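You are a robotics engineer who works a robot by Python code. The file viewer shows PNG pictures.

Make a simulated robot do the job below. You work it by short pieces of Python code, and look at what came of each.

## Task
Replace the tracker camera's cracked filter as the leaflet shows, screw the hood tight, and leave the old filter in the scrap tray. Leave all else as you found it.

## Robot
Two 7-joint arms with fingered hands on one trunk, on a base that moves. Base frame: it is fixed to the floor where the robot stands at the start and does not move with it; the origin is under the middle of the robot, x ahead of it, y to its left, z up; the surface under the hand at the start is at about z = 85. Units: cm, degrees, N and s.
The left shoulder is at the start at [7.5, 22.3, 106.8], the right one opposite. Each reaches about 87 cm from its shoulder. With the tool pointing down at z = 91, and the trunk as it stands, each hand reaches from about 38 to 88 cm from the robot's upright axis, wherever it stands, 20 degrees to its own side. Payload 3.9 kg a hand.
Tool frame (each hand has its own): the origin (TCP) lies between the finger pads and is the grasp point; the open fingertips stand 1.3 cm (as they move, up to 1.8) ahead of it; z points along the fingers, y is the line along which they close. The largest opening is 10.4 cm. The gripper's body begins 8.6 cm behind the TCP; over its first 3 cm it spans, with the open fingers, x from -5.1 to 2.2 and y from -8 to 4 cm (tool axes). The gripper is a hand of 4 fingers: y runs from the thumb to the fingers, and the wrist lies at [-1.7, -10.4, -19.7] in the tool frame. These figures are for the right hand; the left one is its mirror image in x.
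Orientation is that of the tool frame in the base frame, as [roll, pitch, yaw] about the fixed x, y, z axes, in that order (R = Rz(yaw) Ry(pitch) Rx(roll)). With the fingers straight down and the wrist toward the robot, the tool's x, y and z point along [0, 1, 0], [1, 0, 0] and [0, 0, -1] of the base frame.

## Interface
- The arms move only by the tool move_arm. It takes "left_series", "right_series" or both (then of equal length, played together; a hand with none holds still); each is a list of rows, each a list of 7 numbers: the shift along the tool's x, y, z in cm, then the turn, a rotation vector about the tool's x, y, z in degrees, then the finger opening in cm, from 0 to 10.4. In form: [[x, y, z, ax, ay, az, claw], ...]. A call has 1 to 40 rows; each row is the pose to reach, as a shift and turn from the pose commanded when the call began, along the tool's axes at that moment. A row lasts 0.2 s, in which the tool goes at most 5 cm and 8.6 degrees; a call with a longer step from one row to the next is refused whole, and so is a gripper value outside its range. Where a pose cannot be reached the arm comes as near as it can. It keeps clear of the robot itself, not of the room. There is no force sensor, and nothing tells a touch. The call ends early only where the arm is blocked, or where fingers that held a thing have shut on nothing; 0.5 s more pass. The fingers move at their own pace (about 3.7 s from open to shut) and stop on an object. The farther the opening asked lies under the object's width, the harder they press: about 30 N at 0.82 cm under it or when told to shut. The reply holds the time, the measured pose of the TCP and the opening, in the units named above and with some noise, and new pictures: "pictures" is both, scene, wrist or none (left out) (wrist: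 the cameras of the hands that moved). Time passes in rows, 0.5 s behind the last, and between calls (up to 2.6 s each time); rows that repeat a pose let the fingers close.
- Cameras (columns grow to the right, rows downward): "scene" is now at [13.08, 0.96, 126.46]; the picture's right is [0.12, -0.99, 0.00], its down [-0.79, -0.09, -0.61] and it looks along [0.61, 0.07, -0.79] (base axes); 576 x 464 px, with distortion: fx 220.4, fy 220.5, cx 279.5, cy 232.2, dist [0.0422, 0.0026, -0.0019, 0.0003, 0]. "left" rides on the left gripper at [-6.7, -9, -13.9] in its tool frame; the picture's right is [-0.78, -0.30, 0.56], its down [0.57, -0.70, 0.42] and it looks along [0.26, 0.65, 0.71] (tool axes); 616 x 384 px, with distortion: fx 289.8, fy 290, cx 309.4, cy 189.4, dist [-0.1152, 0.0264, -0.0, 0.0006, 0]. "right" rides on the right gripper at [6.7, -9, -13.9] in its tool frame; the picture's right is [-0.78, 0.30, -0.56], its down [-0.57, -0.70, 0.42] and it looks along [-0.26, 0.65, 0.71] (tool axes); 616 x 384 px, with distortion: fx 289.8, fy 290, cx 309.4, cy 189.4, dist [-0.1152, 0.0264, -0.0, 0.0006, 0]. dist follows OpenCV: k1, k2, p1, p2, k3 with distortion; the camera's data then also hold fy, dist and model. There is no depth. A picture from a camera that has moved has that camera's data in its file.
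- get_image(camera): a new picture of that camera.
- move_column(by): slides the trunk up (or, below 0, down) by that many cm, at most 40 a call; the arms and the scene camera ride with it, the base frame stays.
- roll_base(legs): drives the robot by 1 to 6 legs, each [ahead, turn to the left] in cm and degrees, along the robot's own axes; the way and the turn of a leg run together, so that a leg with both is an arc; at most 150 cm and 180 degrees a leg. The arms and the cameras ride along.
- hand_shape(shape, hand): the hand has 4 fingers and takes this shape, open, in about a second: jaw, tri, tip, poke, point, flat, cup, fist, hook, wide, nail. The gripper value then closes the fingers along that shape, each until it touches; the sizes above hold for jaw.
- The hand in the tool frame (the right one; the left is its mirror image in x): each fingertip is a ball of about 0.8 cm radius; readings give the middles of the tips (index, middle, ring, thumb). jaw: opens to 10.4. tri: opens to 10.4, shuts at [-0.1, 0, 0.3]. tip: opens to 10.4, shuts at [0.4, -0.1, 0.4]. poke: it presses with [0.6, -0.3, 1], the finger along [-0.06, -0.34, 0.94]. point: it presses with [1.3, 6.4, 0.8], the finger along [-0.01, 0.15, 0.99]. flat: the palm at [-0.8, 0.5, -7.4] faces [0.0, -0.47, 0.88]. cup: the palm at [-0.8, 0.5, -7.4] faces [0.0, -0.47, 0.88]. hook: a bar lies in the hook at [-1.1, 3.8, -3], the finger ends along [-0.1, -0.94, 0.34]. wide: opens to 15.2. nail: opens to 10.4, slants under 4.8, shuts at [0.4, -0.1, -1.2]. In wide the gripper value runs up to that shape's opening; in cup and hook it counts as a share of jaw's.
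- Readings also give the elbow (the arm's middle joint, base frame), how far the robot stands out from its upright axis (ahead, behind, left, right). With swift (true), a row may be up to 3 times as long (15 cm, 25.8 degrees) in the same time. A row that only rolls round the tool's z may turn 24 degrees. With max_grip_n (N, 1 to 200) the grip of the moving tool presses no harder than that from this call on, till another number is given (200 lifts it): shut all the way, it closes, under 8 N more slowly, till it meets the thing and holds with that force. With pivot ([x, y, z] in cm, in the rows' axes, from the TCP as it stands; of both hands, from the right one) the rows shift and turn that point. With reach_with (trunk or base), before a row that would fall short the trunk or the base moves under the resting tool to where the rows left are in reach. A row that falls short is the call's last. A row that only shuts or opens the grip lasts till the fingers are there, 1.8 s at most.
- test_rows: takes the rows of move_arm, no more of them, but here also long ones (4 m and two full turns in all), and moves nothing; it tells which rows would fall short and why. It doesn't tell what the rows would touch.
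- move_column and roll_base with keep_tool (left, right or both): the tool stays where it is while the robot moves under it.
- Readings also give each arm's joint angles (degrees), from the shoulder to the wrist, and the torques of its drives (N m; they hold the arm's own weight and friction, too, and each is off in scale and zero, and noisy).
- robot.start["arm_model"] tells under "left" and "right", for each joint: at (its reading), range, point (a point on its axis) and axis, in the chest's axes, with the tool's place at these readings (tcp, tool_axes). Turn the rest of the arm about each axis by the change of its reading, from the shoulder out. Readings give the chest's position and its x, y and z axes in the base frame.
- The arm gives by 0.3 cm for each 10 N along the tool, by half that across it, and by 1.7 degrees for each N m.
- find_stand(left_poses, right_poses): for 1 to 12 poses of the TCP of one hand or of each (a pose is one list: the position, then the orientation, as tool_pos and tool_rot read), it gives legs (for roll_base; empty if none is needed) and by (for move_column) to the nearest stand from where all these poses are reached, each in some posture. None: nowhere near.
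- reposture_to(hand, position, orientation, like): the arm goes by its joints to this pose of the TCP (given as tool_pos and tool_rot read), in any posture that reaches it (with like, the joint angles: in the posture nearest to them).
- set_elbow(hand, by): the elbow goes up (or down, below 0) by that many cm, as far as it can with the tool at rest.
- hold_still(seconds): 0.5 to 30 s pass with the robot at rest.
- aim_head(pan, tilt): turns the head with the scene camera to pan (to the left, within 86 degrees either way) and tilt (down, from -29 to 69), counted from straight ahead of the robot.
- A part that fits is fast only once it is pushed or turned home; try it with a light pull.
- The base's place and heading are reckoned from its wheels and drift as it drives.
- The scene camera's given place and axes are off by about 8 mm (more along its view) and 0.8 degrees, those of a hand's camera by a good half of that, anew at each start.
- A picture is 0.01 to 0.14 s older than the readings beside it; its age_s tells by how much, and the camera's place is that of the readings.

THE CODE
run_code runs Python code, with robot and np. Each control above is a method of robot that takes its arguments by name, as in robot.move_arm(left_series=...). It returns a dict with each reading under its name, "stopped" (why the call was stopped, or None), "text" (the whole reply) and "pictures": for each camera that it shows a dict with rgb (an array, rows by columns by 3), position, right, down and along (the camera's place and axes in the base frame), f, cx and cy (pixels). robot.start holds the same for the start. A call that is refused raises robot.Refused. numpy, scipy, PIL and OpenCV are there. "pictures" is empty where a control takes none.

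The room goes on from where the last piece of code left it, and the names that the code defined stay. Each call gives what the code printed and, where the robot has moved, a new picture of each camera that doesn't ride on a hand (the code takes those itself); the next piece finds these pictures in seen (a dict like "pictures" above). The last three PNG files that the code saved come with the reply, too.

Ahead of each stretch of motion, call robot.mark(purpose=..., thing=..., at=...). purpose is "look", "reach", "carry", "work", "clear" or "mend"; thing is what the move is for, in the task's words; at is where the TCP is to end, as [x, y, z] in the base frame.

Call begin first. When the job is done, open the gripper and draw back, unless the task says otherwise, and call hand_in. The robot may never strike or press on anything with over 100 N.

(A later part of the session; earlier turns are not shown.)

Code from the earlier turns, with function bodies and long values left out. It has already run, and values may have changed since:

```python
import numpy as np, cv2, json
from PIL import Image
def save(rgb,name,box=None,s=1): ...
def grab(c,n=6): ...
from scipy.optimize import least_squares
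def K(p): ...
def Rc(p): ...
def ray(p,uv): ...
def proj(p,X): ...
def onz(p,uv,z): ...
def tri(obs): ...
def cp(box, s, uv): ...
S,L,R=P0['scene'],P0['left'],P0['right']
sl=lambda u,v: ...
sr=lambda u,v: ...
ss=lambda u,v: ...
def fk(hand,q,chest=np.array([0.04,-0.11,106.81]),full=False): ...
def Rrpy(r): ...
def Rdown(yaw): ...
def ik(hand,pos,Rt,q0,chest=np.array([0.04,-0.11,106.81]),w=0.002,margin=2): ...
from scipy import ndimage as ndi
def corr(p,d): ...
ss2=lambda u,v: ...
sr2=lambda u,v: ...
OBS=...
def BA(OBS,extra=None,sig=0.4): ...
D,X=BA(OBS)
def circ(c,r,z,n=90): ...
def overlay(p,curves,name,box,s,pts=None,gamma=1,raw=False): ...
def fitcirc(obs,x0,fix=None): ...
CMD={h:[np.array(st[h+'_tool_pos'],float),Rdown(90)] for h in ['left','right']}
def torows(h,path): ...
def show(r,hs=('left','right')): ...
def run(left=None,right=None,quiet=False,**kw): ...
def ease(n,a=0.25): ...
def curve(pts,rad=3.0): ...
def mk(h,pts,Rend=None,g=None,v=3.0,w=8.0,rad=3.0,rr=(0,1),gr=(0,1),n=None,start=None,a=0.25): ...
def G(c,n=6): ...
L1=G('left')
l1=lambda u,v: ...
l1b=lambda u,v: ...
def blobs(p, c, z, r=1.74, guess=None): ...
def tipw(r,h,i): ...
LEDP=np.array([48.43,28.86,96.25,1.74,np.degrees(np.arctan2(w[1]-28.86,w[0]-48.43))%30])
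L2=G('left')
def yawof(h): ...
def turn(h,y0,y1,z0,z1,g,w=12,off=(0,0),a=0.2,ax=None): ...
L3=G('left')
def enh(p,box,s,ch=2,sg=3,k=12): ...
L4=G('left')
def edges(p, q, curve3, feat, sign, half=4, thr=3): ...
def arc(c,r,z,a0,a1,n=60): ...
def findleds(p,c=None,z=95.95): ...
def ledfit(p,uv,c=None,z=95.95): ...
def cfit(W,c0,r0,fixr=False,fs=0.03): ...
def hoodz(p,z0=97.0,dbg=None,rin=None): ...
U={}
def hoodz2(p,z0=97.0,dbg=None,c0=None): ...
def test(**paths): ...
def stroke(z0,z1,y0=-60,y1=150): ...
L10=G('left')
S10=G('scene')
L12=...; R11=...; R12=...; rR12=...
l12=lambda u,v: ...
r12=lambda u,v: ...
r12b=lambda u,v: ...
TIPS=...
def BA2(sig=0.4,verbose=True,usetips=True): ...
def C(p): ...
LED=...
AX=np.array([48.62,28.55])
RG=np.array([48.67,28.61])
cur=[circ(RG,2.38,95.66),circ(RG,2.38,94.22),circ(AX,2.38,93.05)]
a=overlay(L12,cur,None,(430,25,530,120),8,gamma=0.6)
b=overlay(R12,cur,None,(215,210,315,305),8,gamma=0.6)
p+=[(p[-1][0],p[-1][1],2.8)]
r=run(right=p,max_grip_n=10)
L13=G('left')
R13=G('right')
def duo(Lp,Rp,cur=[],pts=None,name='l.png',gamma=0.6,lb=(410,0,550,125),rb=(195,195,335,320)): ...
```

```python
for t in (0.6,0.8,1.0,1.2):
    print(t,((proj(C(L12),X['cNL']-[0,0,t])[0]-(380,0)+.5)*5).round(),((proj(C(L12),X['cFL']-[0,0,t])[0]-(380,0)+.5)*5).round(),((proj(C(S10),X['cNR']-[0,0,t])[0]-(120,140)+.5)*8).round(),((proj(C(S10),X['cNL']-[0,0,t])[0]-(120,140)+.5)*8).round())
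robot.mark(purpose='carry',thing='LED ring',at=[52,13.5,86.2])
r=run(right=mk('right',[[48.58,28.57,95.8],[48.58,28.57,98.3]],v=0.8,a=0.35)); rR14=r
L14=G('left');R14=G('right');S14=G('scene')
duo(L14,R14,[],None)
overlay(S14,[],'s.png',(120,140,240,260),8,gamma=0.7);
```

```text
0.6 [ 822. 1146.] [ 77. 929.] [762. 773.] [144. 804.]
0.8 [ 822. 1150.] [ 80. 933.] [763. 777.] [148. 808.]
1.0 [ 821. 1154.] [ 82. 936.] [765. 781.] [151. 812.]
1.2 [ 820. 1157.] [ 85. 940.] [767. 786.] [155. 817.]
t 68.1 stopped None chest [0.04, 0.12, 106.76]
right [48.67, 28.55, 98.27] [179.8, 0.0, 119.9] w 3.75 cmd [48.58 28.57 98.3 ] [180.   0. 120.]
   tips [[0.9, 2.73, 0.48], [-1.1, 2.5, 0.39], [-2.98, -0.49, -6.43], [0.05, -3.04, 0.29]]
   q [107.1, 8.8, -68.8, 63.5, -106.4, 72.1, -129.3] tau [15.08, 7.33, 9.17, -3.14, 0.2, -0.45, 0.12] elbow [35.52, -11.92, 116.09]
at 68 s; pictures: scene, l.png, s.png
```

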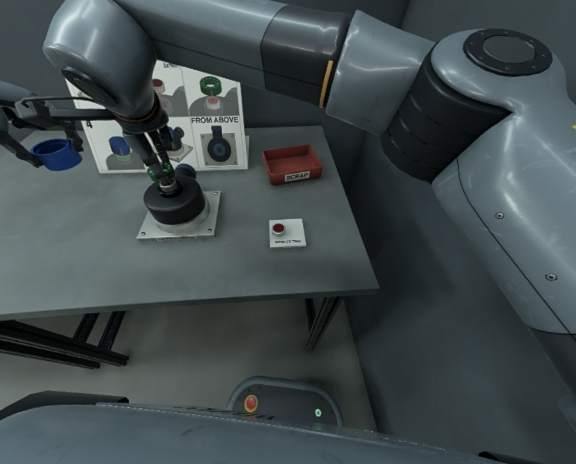

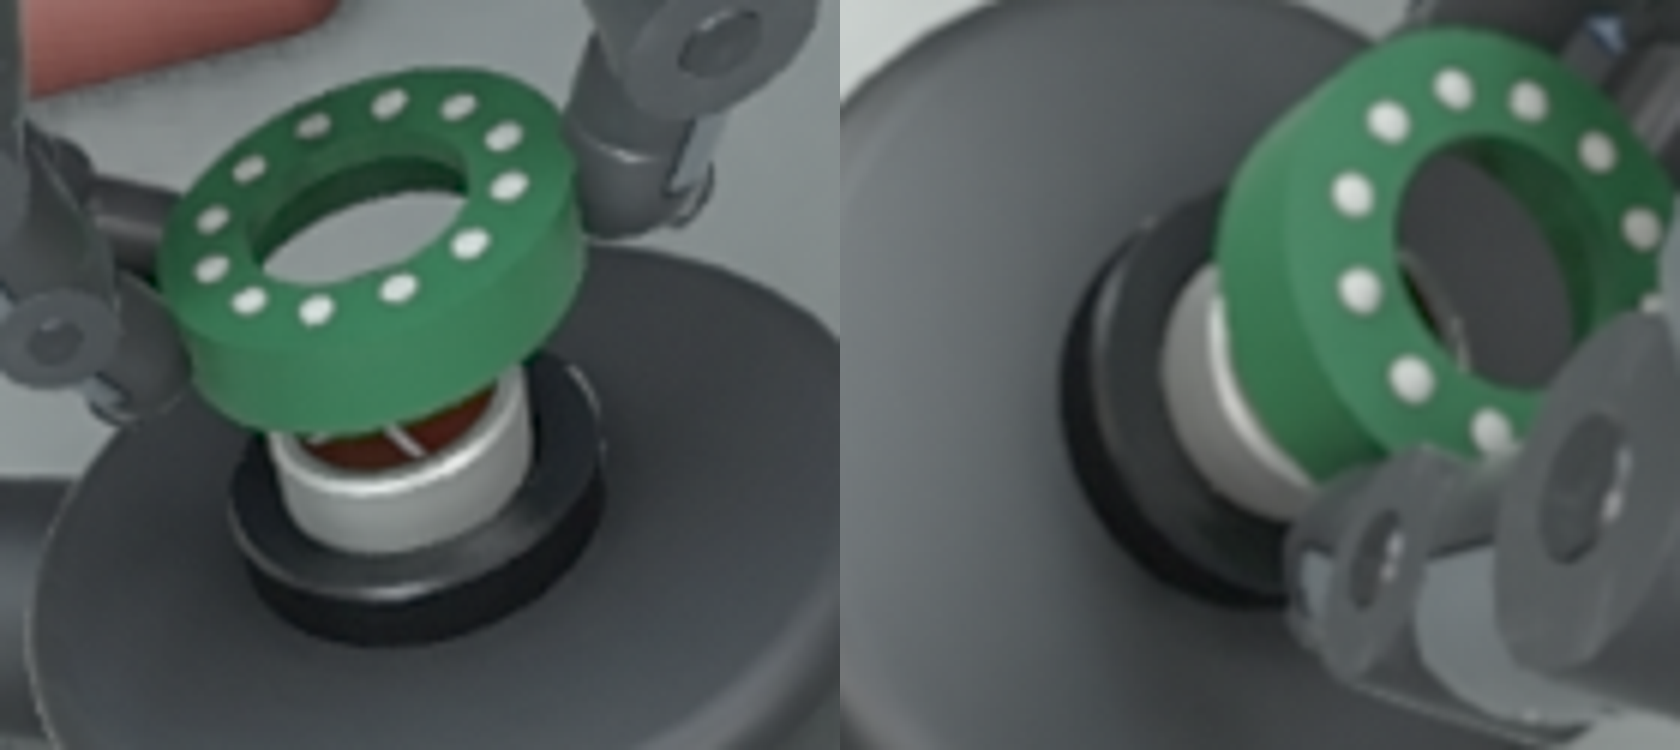

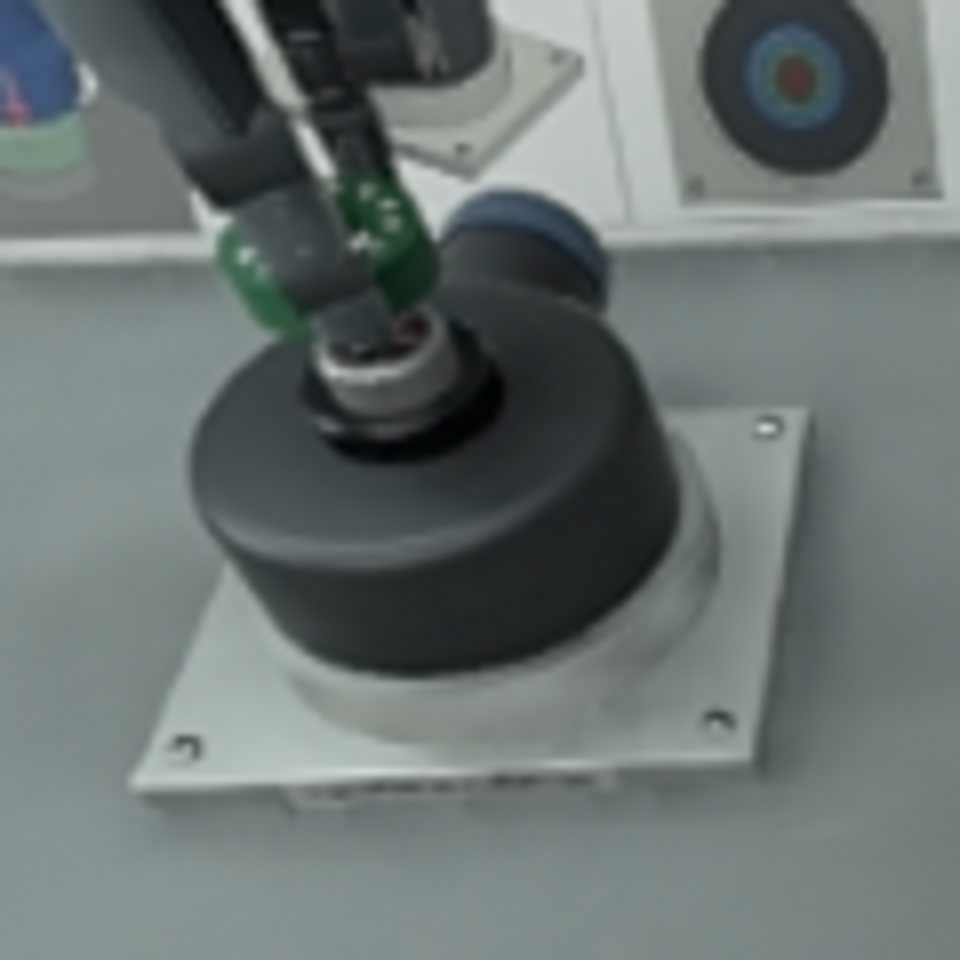

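```python
RP=np.array([52,13.5,86.3])
p=mk('right',[[49,26.5,99.2],[52,13.5,98],[52,13.5,87.2]],v=3.2,rad=6)
p=p[:-1]+[(RP+[0,0,0.8],p[-1][1],2.8),(RP+[0,0,0.25],p[-1][1],2.8),(RP,p[-1][1],2.8)]
if test(right=p):
    r=run(right=p); rR15=r
    L15=G('left');R15=G('right');S15=G('scene')
    save(R15['rgb'],'r.png',None,2)
    overlay(S15,[circ(RP,2.45,85.07)],'s.png',(200,150,320,260),8,gamma=0.7)
    overlay(L15,[circ(AX,1.6,95.25),circ(AX,1.6,94.22),circ(AX,2.4,94.22)],'l.png',(430,25,530,120),8,gamma=0.6);
```

```text
every row is in reach
right fingertips at the last pose, as now bent (base frame): [[54.0, 15.5, 85.9], [54.8, 13.7, 86.0], [53.2, 10.6, 92.8], [49.4, 11.9, 86.1]]
t 71.3 stopped None chest [-0.0, 0.18, 106.92]
right [52.08, 13.57, 86.4] [-179.8, 0.1, 119.8] w 3.76 cmd [52.  13.5 86.3] [180.   0. 120.]
   tips [[0.9, 2.73, 0.48], [-1.1, 2.5, 0.39], [-2.97, -0.4, -6.38], [0.05, -3.04, 0.29]]
   q [88.6, 33.0, -75.5, 91.0, -115.3, 62.9, -127.0] tau [16.23, 4.24, 10.63, -1.89, 0.06, -0.36, 0.12] elbow [37.54, -26.58, 110.37]
at 71 s; pictures: scene, r.png, s.png, l.png
```

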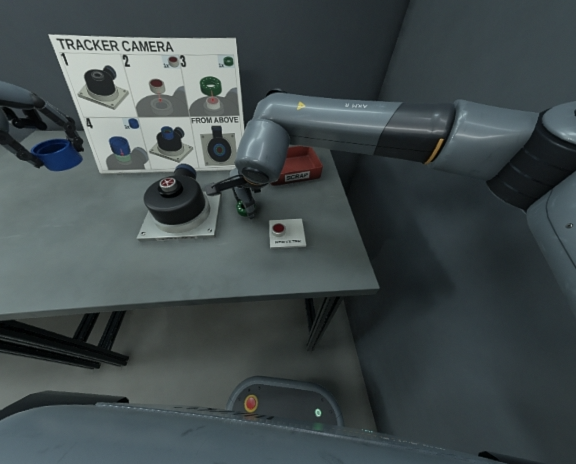

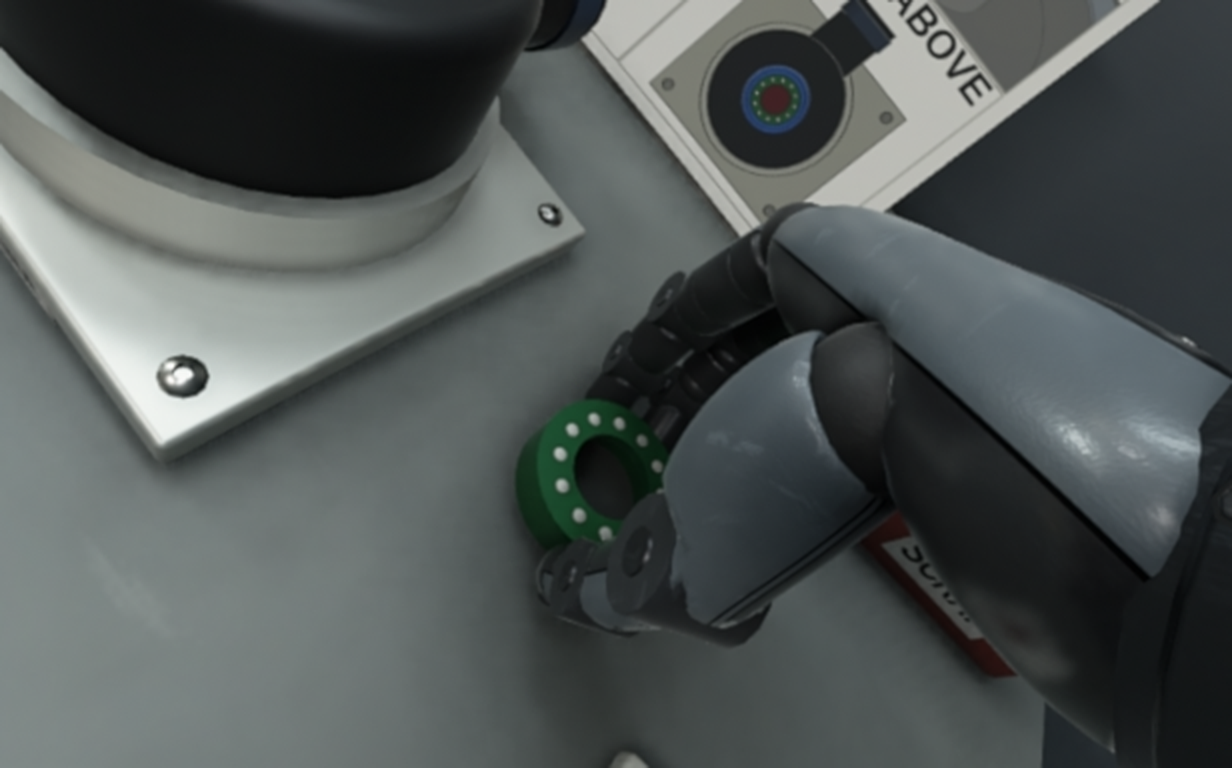

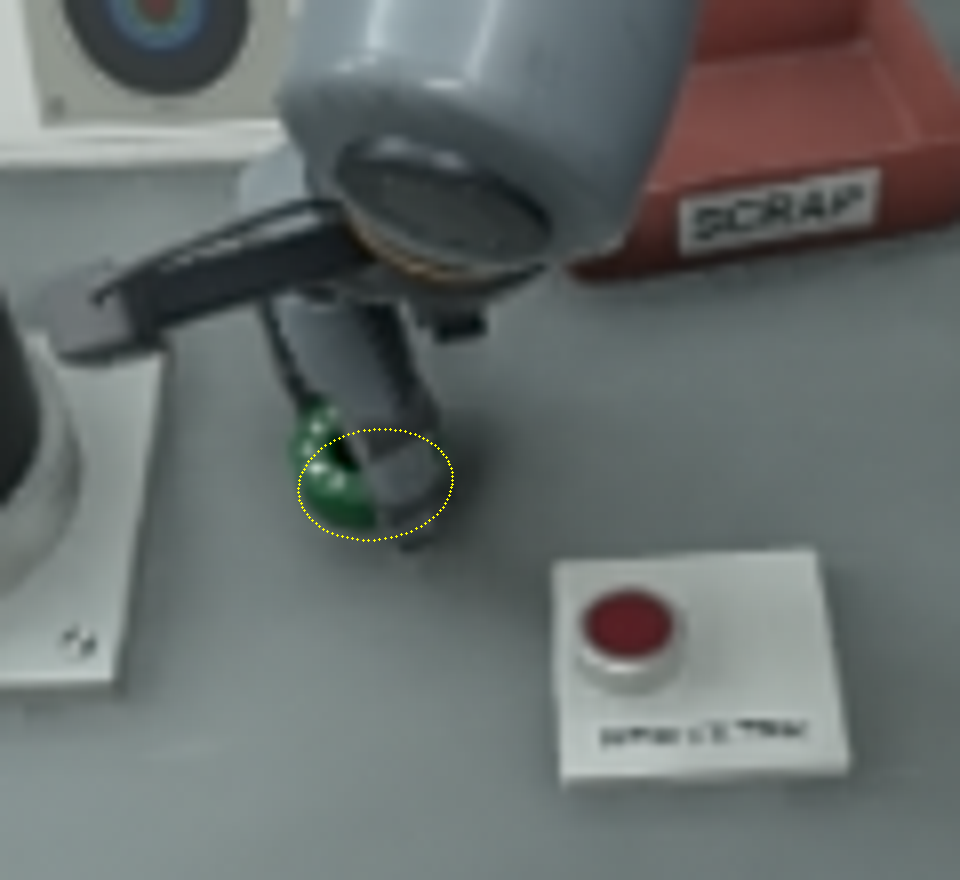

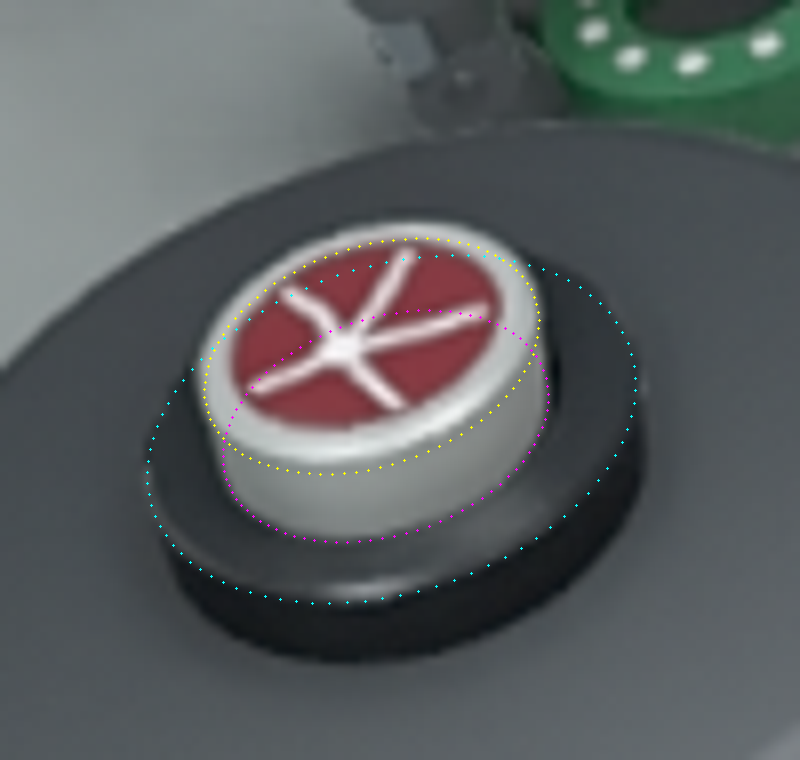

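```python
def reg(p,ref,names,hw=9):
    # pose of picture p from fixed plate features tracked from ref (same camera, nearly same place)
    g=lambda a: (lambda v:(v-ndi.gaussian_filter(v,6)))(np.log(np.asarray(a['rgb'],float).mean(2)+10)).astype(np.float32)
    A_,B_=g(ref),g(p); q0=C(ref); obs=[]
    for n in names:
        P3=X[n] if isinstance(n,str) else n
        u=proj(q0,P3)[0]; x,y=np.round(u).astype(int); m=5
        T=A_[y-hw:y+hw+1,x-hw:x+hw+1]; I=B_[y-hw-m:y+hw+m+1,x-hw-m:x+hw+m+1]
        if I.shape!=(2*(hw+m)+1,)*2: continue
        c=cv2.matchTemplate(I,T,cv2.TM_CCOEFF_NORMED); j,i=np.unravel_index(c.argmax(),c.shape)
        if c.max()<0.85 or not(0<i<2*m and 0<j<2*m): continue
        sp=lambda a,b,c:(a-c)/(2*(a-2*b+c))
        obs.append((P3,u+[i-m+sp(*c[j,i-1:i+2]),j-m+sp(*c[j-1:j+2,i])]))
    f=lambda d: np.r_[np.concatenate([(proj(corr(q0,d),P3)[0]-u)/0.1 for P3,u in obs]),d/np.array([.08,.08,.08,.12,.12,.12])]
    s=least_squares(f,np.zeros(6)); q=corr(q0,s.x); p['fixed']={k:q[k] for k in ['position','right','down','along']}
    return len(obs),s.x.round(3)
def C(p):
    if 'fixed' in p: return {**p,**p['fixed']}
    return corr(p,D[p['cam']]+p.get('dv',0))
LN=['cNR','sNR','cNL','sNL','cFL','sFL']
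for p in (L13,L14,L15): print(reg(p,L12,LN))
print('ring gripped',ledfit(L13,findleds(L13),z=95.78)[0],ledfit(R13,findleds(R13),z=95.78)[0])
def redfit(p,c,z,r=1.3,half=5,dbg=False,a0=0,a1=360):
    q=C(p); a=np.asarray(p['rgb'],float); feat=a[...,1]
    for it in range(2):
        E=edges(p,q,arc(c,r,z,a0,a1,90),feat,+1,half=half if it==0 else 2.5,thr=5)
        x,res=cfit(onz(q,E,z),c,r); c=x[:2]; r=x[2]
    return (x.round(3),round(res,3),len(E))
print(redfit(L15,[48.64,28.42],95.22))
print(redfit(R11,X['newf'],X['newf'][2],half=3),redfit(R,X['newf'],X['newf'][2],half=3),redfit(S15,X['newf'],X['newf'][2],half=2.5))
```

```text
(6, array([-0.008,  0.014,  0.01 ,  0.001,  0.029, -0.01 ]))
(6, array([-0.002,  0.023,  0.017,  0.008,  0.025, -0.014]))
(6, array([-0.033,  0.005,  0.006, -0.01 ,  0.072,  0.027]))
ring gripped [ 48.71754956  28.61802201 -46.96696679] [48.62184413 28.50780191 12.95345847]
(array([48.695, 28.507,  1.303]), np.float64(0.007), 90)
(array([45.012,  4.62 ,  1.258]), np.float64(0.005), 90) (array([45.069,  4.607,  1.262]), np.float64(0.005), 90) (array([45.129,  4.608,  1.302]), np.float64(0.014), 90)
at 71 s; pictures: none, as the robot has not moved
```

```python
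robot.mark(purpose='clear',thing='LED ring',at=[52,13.5,90])
r=run(right=[(RP,CMD['right'][1],5.8)]); rR16=r
R16=G('right',3)
robot.mark(purpose='reach',thing='cracked filter',at=[48.6,28.5,95.3])
p=mk('right',[[52,13.5,98.5],[48.6,28.5,100.5],[48.6,28.5,96.6]],g=4.3,gr=(0.3,0.8),v=3.2,rad=6)
p+=[(np.array([48.6,28.5,z]),p[-1][1],4.3) for z in (96.0,95.5,95.3)]
r=run(right=p); rR17=r
L17=G('left');R17=G('right');reg(L17,L12,LN)
duo(L17,R17,[],np.array([tipw(r,'right',i) for i in (0,1,3)]))
```

```text
t 72.7 stopped None chest [-0.0, 0.17, 106.91]
right [52.07, 13.56, 86.38] [-179.8, 0.1, 120.0] w 5.9 cmd [52.  13.5 86.3] [180.   0. 120.]
   tips [[1.02, 3.7, 0.43], [-1.11, 3.67, 0.49], [-3.05, -0.68, -5.46], [0.02, -3.79, 0.33]]
   q [88.6, 33.0, -75.5, 91.0, -115.4, 63.0, -127.0] tau [16.34, 4.6, 10.34, -2.56, 0.17, -0.44, 0.12] elbow [37.54, -26.58, 110.37]
t 76.3 stopped None chest [-0.0, 0.18, 106.91]
right [48.65, 28.38, 95.25] [179.9, -0.1, 119.9] w 4.33 cmd [48.6 28.5 95.3] [180.   0. 120.]
   tips [[0.86, 2.87, 0.35], [-1.03, 2.94, 0.4], [-3.02, -0.69, -5.47], [-0.01, -3.01, 0.34]]
   q [105.1, 8.6, -71.6, 65.1, -107.6, 69.7, -127.3] tau [15.6, 7.4, 9.28, -3.13, 0.09, -0.44, 0.19] elbow [35.73, -12.47, 115.29]
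at 76 s; pictures: scene, l.png
```

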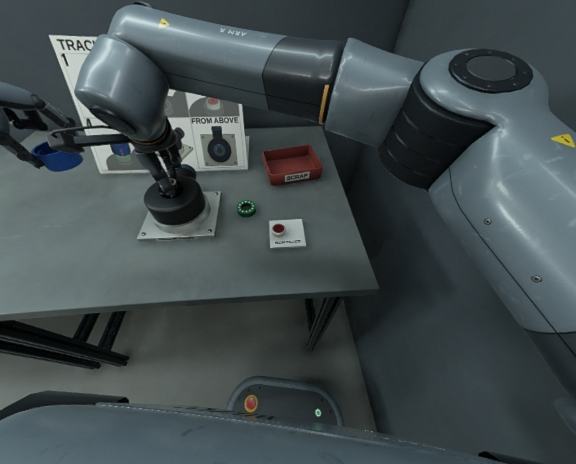

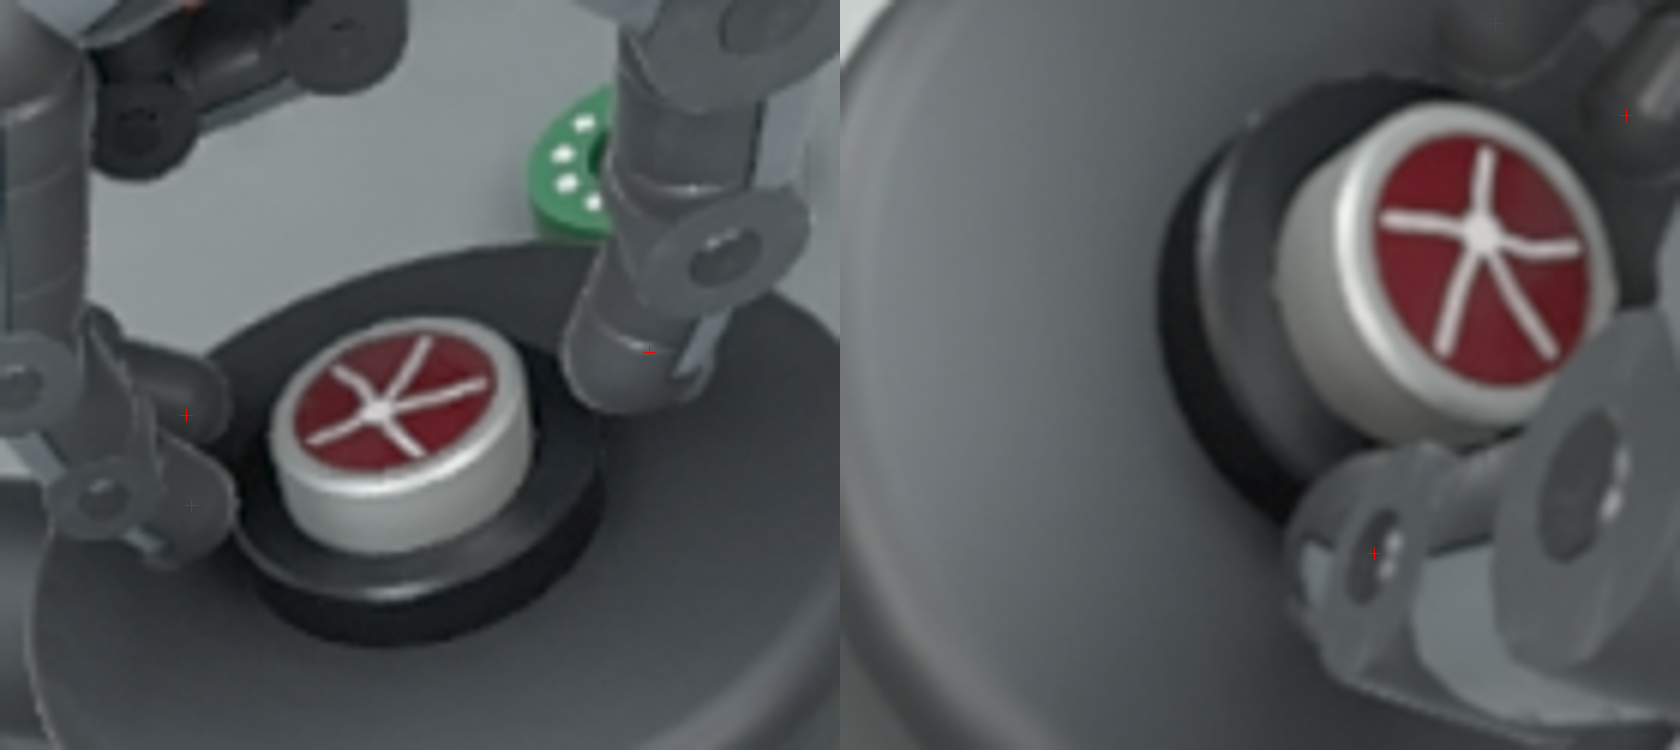

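```python
r=run(right=[(CMD['right'][0],CMD['right'][1],1.3)]); rR18=r
L18=G('left');R18=G('right');reg(L18,L12,LN)
duo(L18,R18,[],np.array([tipw(r,'right',i) for i in (0,1,3)]))
print(redfit(L17,[48.7,28.5],95.22),redfit(L18,[48.7,28.5],95.22))
print(redfit(R17,[48.7,28.5],95.22),redfit(R18,[48.7,28.5],95.22))
```

```text
t 77.6 stopped None chest [0.01, 0.17, 106.91]
right [48.68, 28.35, 95.3] [179.8, -0.1, 119.9] w 2.87 cmd [48.6 28.5 95.3] [180.   0. 120.]
   tips [[0.87, 2.18, 0.4], [-1.14, 2.29, 0.46], [-3.09, -0.72, -6.04], [-0.01, -2.13, 0.22]]
   q [105.1, 8.6, -71.6, 65.1, -107.7, 69.7, -127.3] tau [14.8, 6.84, 8.89, -3.13, 0.44, -0.53, 0.09] elbow [35.73, -12.47, 115.29]
(array([48.675, 28.528,  1.312]), np.float64(0.012), 90) (array([48.744, 28.547,  1.322]), np.float64(0.017), 90)
(array([48.659, 28.542,  1.309]), np.float64(0.009), 90) (array([48.806, 28.597,  1.284]), np.float64(0.017), 90)
at 78 s; pictures: scene, l.png
```

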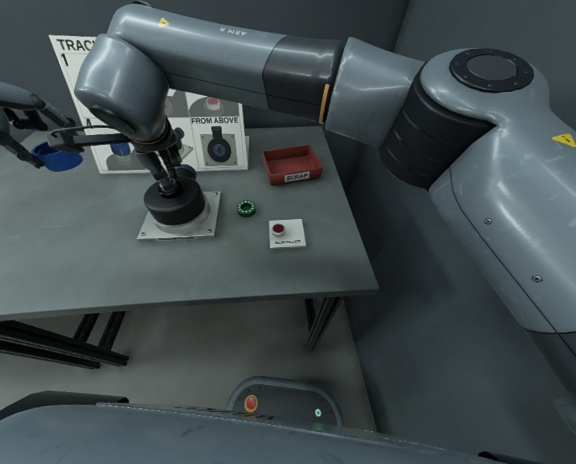

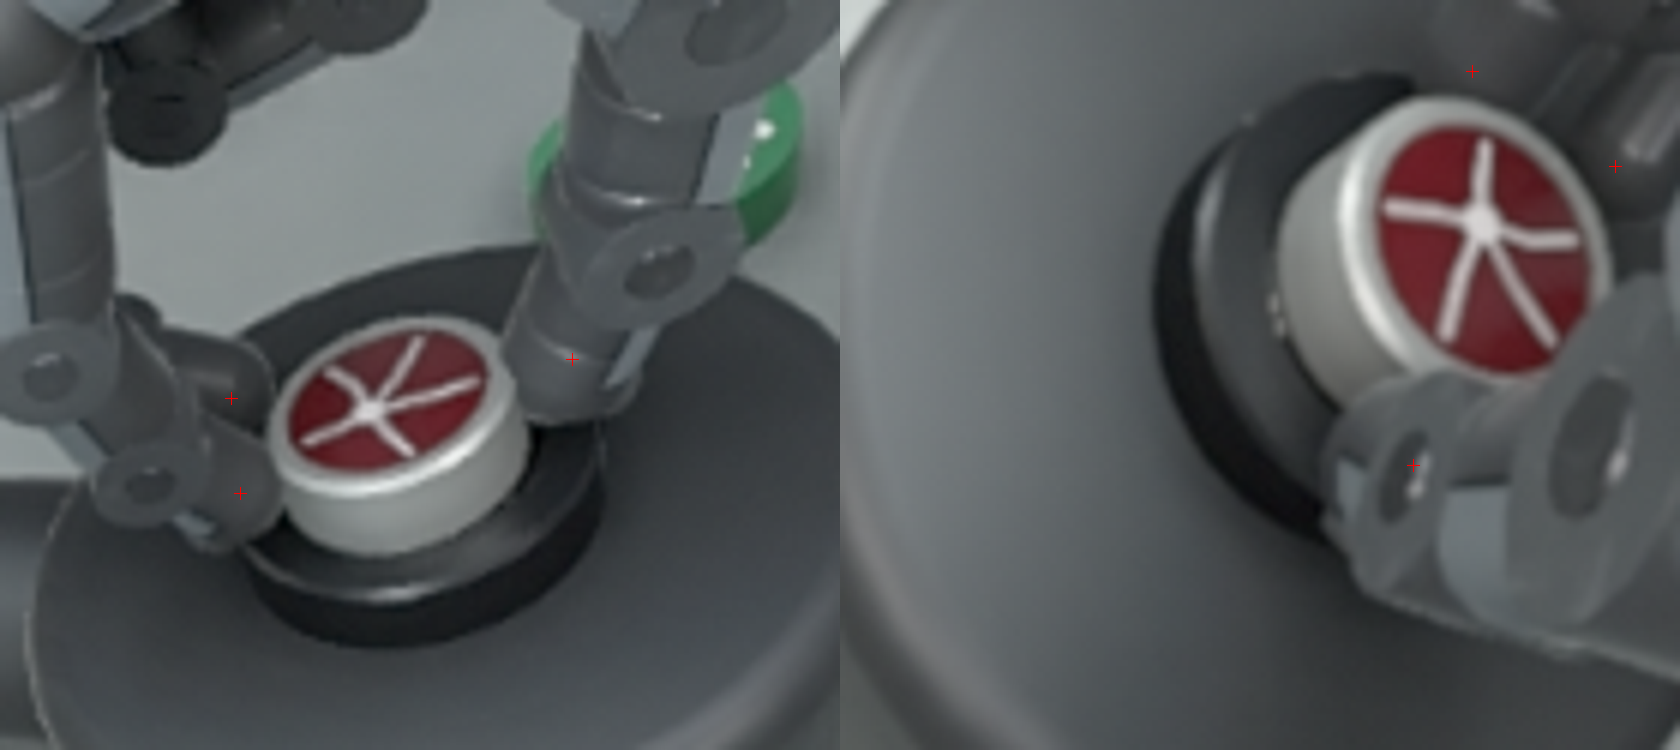

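```python
Sx=C(S)
tc=tri([(C(R),cp((0,0),4,(992,660))),(Sx,cp((120,140),6,(860,72))),(C(R12),(434.5,285.5)),(C(L1),cp((120,170),6,(345,1190)))]);print(tc)
TC=np.array([onz(Sx,cp((120,140),6,uv),tc[0][2]).round(1) for uv in [(858,70),(1138,30),(1214,157),(905,207)]]);print(TC,TC.mean(0))
robot.mark(purpose='carry',thing='cracked filter',at=[71.8,4.0,86.9])
r=run(right=mk('right',[[48.58,28.49,95.8],[48.58,28.49,98.3]],v=0.8,a=0.35)); rR19=r
L19=G('left');R19=G('right');S19=G('scene');reg(L19,L12,LN)
duo(L19,R19,[],None)
```

```text
(array([72.59, 12.  , 88.96]), [[0.3, 0.3], [0.1, -0.5], [-0.5, -0.9], [0.9, -0.8]])
[[72.5 12.1 89. ]
 [77.4 -1.6 89. ]
 [67.  -5.3 89. ]
 [62.   8.4 89. ]] [69.725  3.4   89.   ]
t 79.3 stopped None chest [-0.0, 0.17, 106.91]
right [48.72, 28.35, 98.32] [179.8, -0.1, 119.9] w 2.6 cmd [48.58 28.49 98.3 ] [180.   0. 120.]
   tips [[0.87, 2.18, 0.4], [-1.1, 1.91, 0.22], [-3.01, -0.55, -6.33], [-0.04, -2.04, 0.21]]
   q [107.4, 9.0, -69.6, 63.6, -105.6, 71.7, -129.2] tau [15.06, 7.09, 8.72, -3.64, 0.23, -0.44, -0.02] elbow [35.82, -11.96, 116.4]
at 79 s; pictures: scene, l.png
```

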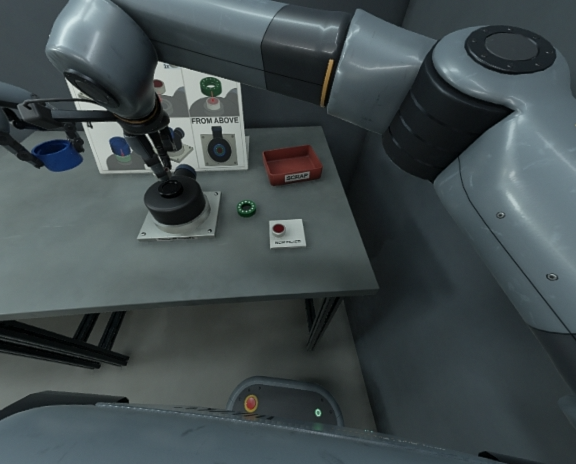

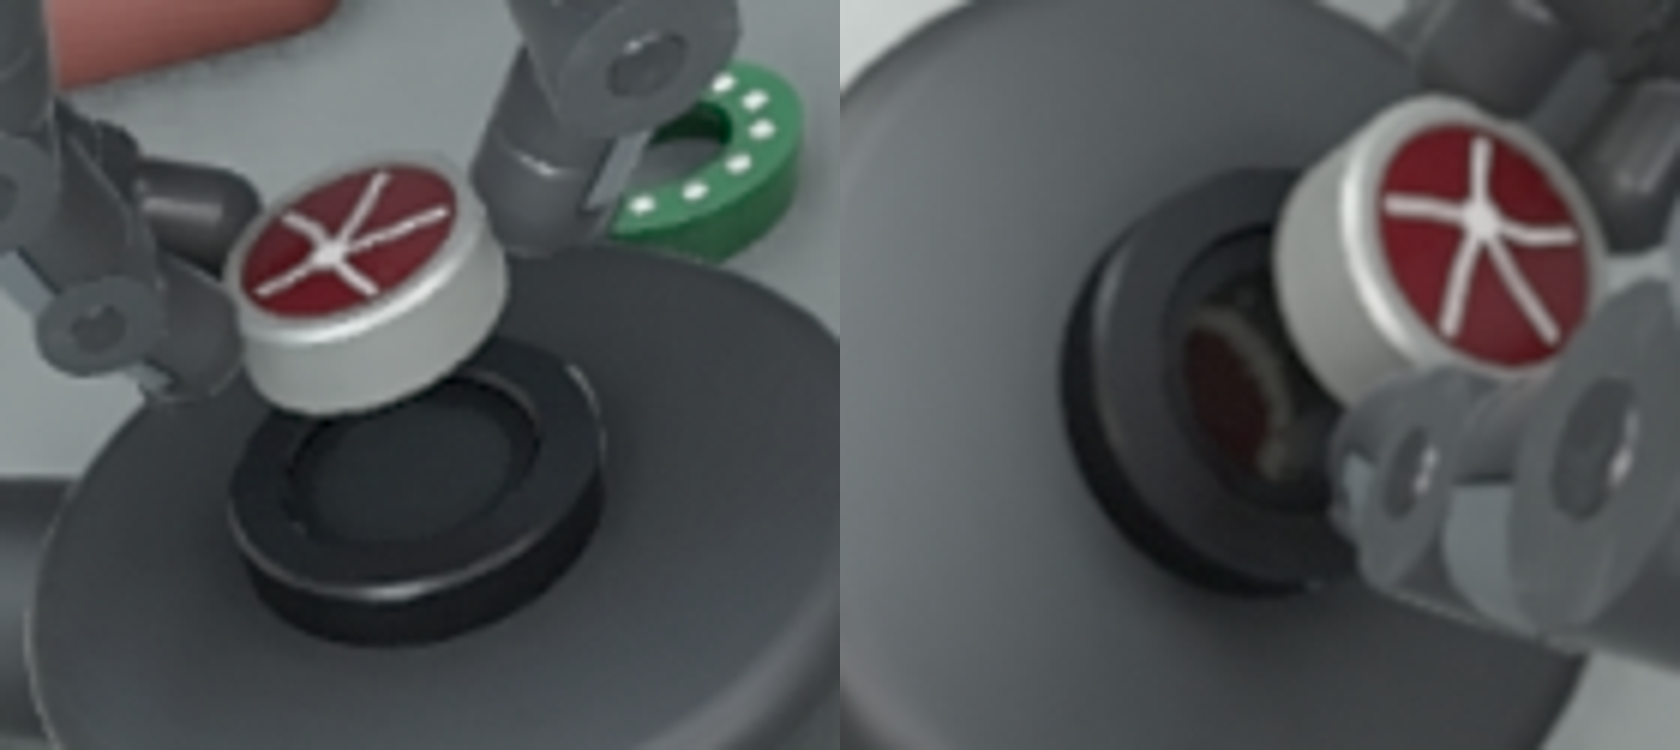

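```python
TP=np.array([70.4,3.7,86.95])
robot.mark(purpose='carry',thing='cracked filter',at=TP.tolist())
p=mk('right',[[50,26.8,99.3],[70.4,3.7,97.5],TP+[0,0,0.9]],v=3.4,rad=6)
p+=[(TP+[0,0,0.3],p[-1][1],1.3),(TP,p[-1][1],1.3)]
if test(right=p):
    r=run(right=p); rR20=r
    L20=G('left');R20=G('right');S20=G('scene');reg(L20,L12,LN)
    save(R20['rgb'],'r.png',None,2)
    overlay(S20,[],'s.png',(230,120,350,260),7,gamma=0.7)
    overlay(L20,[circ(AX,1.68,94.22),circ(AX,2.42,93.05),circ(AX,2.42,94.15)],'l.png',(430,25,530,120),10,gamma=0.4);
```

```text
every row is in reach
right fingertips at the last pose, as now bent (base frame): [[72.0, 5.5, 86.6], [72.7, 3.6, 86.7], [71.6, 0.8, 93.4], [68.7, 2.6, 86.8]]
t 83.2 stopped None chest [-0.02, 0.13, 106.77]
right [70.49, 3.56, 86.88] [179.8, -0.1, 119.9] w 2.5 cmd [70.4   3.7  86.95] [180.   0. 120.]
   tips [[0.87, 2.18, 0.4], [-1.13, 1.81, 0.41], [-3.01, -0.55, -6.33], [-0.03, -2.14, 0.25]]
   q [82.4, 31.6, -68.7, 54.8, -100.4, 54.0, -169.1] tau [19.79, 5.39, 8.85, -0.63, 0.56, -0.68, 0.21] elbow [37.9, -26.78, 107.6]
at 83 s; pictures: scene, r.png, s.png, l.png
```

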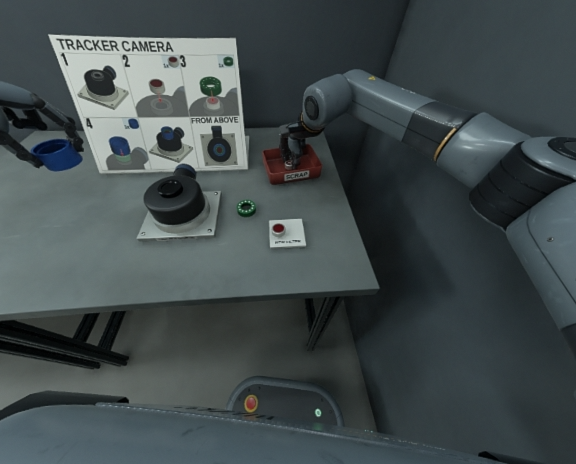

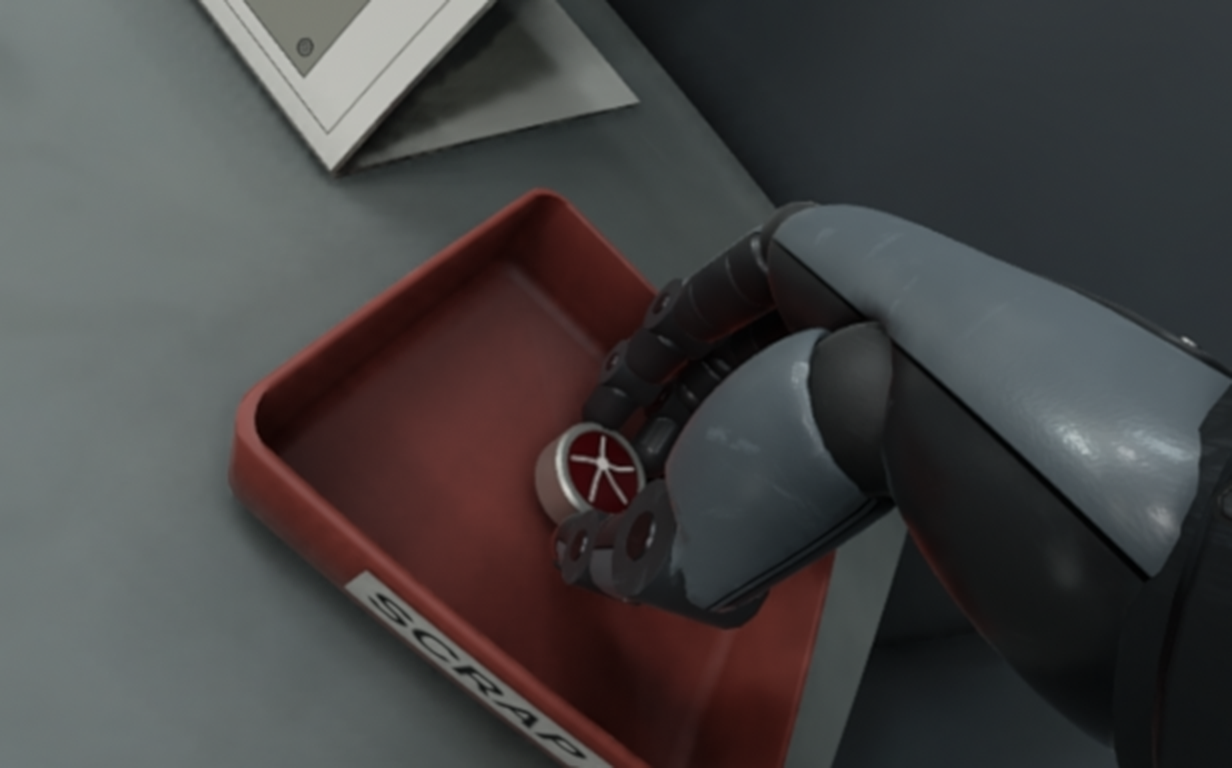

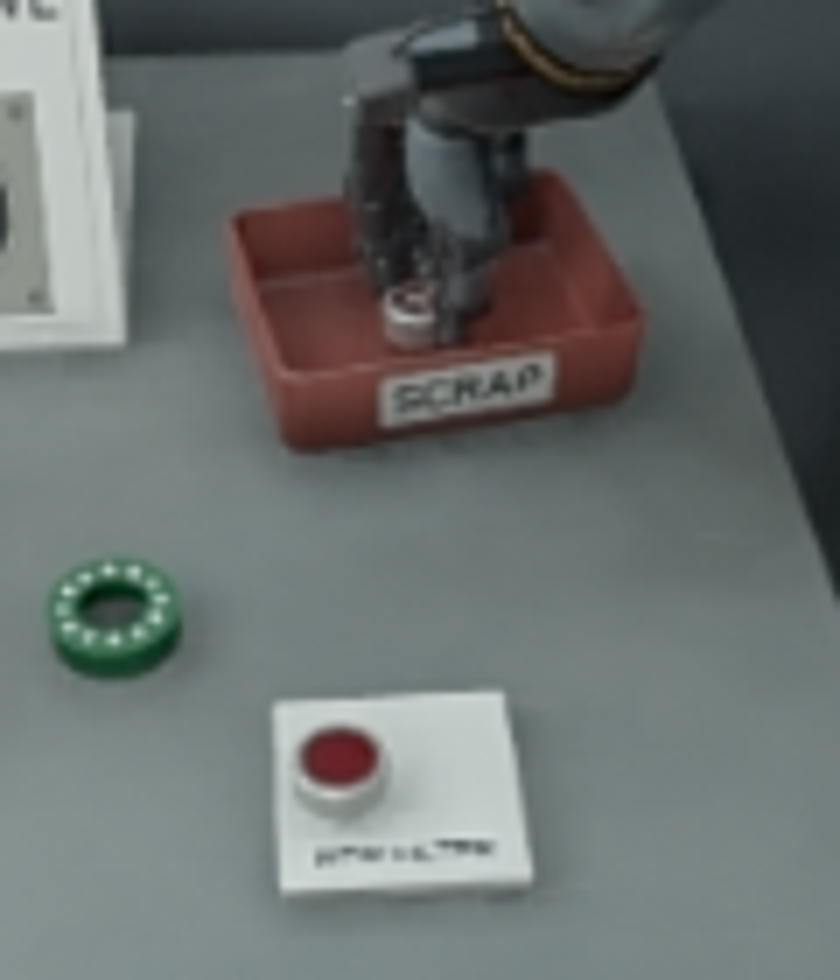

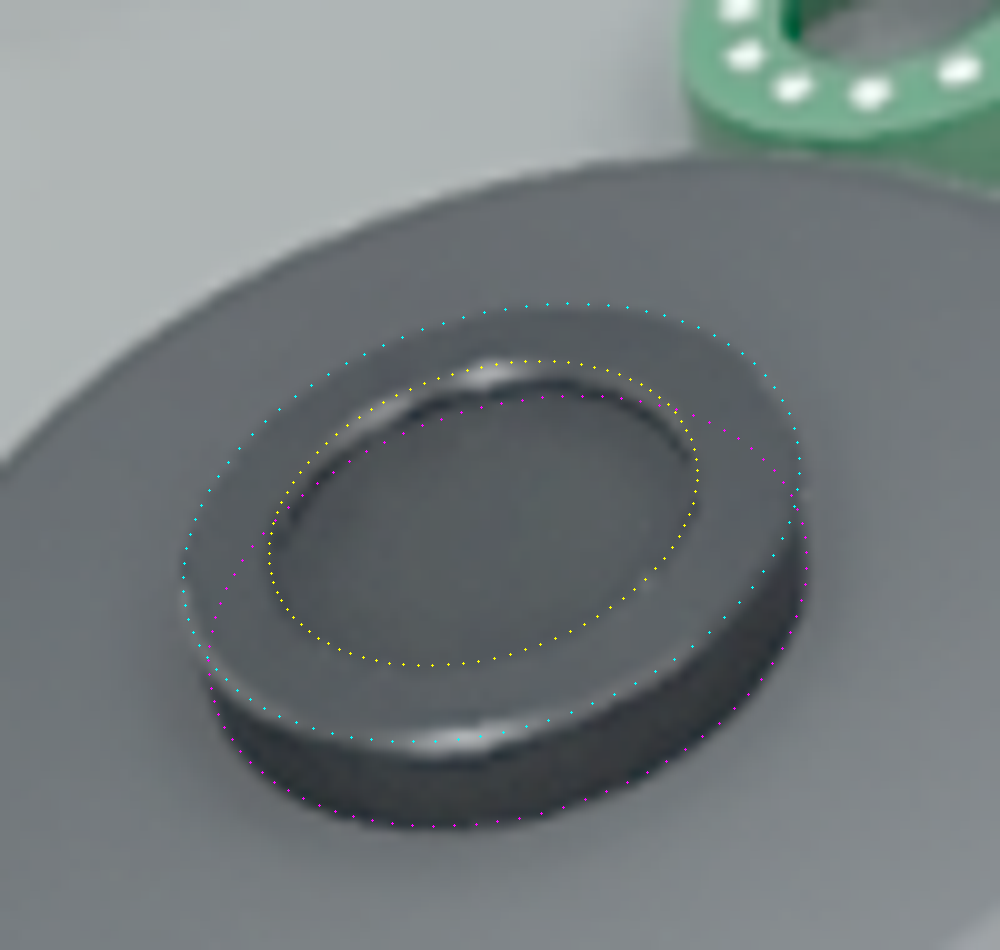

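```python
robot.mark(purpose='clear',thing='cracked filter',at=[70.4,3.7,93])
r=run(right=[(TP-[0,0,0.1],CMD['right'][1],2.8),(TP-[0,0,0.1],CMD['right'][1],4.0)]); rR21=r
R21=G('right',3)
robot.mark(purpose='reach',thing='new filter',at=[45.05,4.65,87.1])
p=mk('right',[[70.4,3.7,94.5],[45.05,4.65,94],[45.05,4.65,89.6]],g=4.8,gr=(0.4,0.8),v=3.4,rad=4.5)
if test(right=p):
    r=run(right=p); rR22=r
    R22=G('right');S22=G('scene')
    save(R22['rgb'],'r.png',None,2)
    overlay(S22,[],'s.png',(230,120,350,260),7,gamma=0.7)
    print(redfit(R22,[45.15,4.6],87.1,half=8))
    overlay(R22,[circ([45.15,4.6],1.3,87.1),circ([45.15,4.6],1.6,85.7)],'r2.png',(200,170,380,370),6,pts=np.array([X['cardFL'],X['cardFR']]));
```

```text
t 84.6 stopped None chest [-0.02, 0.13, 106.77]
right [70.58, 3.52, 86.77] [179.8, -0.1, 119.9] w 3.98 cmd [70.4   3.7  86.85] [180.   0. 120.]
   tips [[0.87, 2.77, 0.43], [-1.12, 2.83, 0.4], [-3.05, -0.7, -5.5], [0.01, -2.97, 0.35]]
   q [82.3, 31.6, -68.8, 54.8, -100.4, 53.9, -169.2] tau [19.98, 4.8, 8.3, -1.02, 0.64, -0.79, 0.11] elbow [37.8, -26.94, 107.06]
every row is in reach
right fingertips at the last pose, as now bent (base frame): [[47.1, 6.7, 89.3], [48.1, 5.0, 89.3], [46.0, 1.6, 95.2], [42.6, 3.1, 89.4]]
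t: 86.4
left_tool_pos: [48.0, 47.53, 100.93]
left_tool_rot: [179.8, 0.0, 65.3]
left_gripper_width: 4.3
left_shape: tri
left_fingertips: [[-1.01, 3.2, 0.45], [1.14, 3.2, 0.36], [3.06, -0.53, -6.45], [0.0, -3.35, 0.35]]
left_joint angles: [-36.3, 95.6, 52.9, 104.9, 111.5, -69.1, -14.4]
left_joint torques: [8.45, 8.21, 9.18, -2.5, -0.85, 0.7, -0.24]
left_elbow: [5.07, 50.78, 111.88]
right_tool_pos: [65.16, 4.06, 94.37]
right_tool_rot: [179.8, 0.0, 119.9]
right_gripper_width: 4.18
right_shape: tri
right_fingertips: [[0.88, 2.9, 0.4], [-1.16, 2.88, 0.46], [-3.0, -0.69, -5.4], [0.06, -2.95, 0.3]]
right_joint angles: [87.5, 40.5, -67.6, 71.4, -100.2, 61.8, -158.7]
right_joint torques: [17.99, 5.16, 10.59, -2.67, 0.56, -0.64, -0.02]
right_elbow: [36.9, -30.23, 110.92]
right joints allow a turn about the tool's z of: [100.0, 0.0]
trunk travel left (down, up): [-52.0, 42.0]
robot x, y, heading: [0.01, 0.01, 0.1]
stands out: [71.8, 23.5, 58.0, 37.2]
chest position: [-0.03, 0.13, 106.86]
chest axes: [[1.0, 0.0, 0.0], [0.0, 1.0, -0.0009], [0.0, 0.0009, 1.0]]
head pan, tilt: [6.6, 52.4]
stopped in row 7 (right hand): the arm was blocked; the commanded pose is now the measured one
Traceback (most recent call last):
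  File "code34", line 12, in <module>
    print(redfit(R22,[45.15,4.6],87.1,half=8))
          ~~~~~~^^^^^^^^^^^^^^^^^^^^^^^^^^^^^
  File "code29", line 28, in redfit
    x,res=cfit(onz(q,E,z),c,r); c=x[:2]; r=x[2]
               ~~~^^^^^^^
  File "code3", line 19, in onz
    d=ray(p,uv); o=np.array(p['position'])
  File "code3", line 10, in ray
    n=cv2.undistortPointsIter(uv,K(p),np.array(p['dist'],float),None,None,(cv2.TERM_CRITERIA_COUNT|cv2.TERM_CRITERIA_EPS,50,1e-9)).reshape(-1,2)
      ~~~~~~~~~~~~~~~~~~~~~~~^^^^^^^^^^^^^^^^^^^^^^^^^^^^^^^^^^^^^^^^^^^^^^^^^^^^^^^^^^^^^^^^^^^^^^^^^^^^^^^^^^^^^^^^^^^^^^^^^^^^^
cv2.error: OpenCV(4.12.0) /io/opencv/modules/calib3d/src/undistort.dispatch.cpp:347: error: (-215:Assertion failed) CV_IS_MAT(_src) && CV_IS_MAT(_dst) && (_src->rows == 1 || _src->cols == 1) && (_dst->rows == 1 || _dst->cols == 1) && _src->cols + _src->rows - 1 == _dst->rows + _dst->cols - 1 && (CV_MAT_TYPE(_src->type) == CV_32FC2 || CV_MAT_TYPE(_src->type) == CV_64FC2) && (CV_MAT_TYPE(_dst->type) == CV_32FC2 || CV_MAT_TYPE(_dst->type) == CV_64FC2) in function 'cvUndistortPointsInternal'
at 86 s; pictures: scene, r.png, s.png
```

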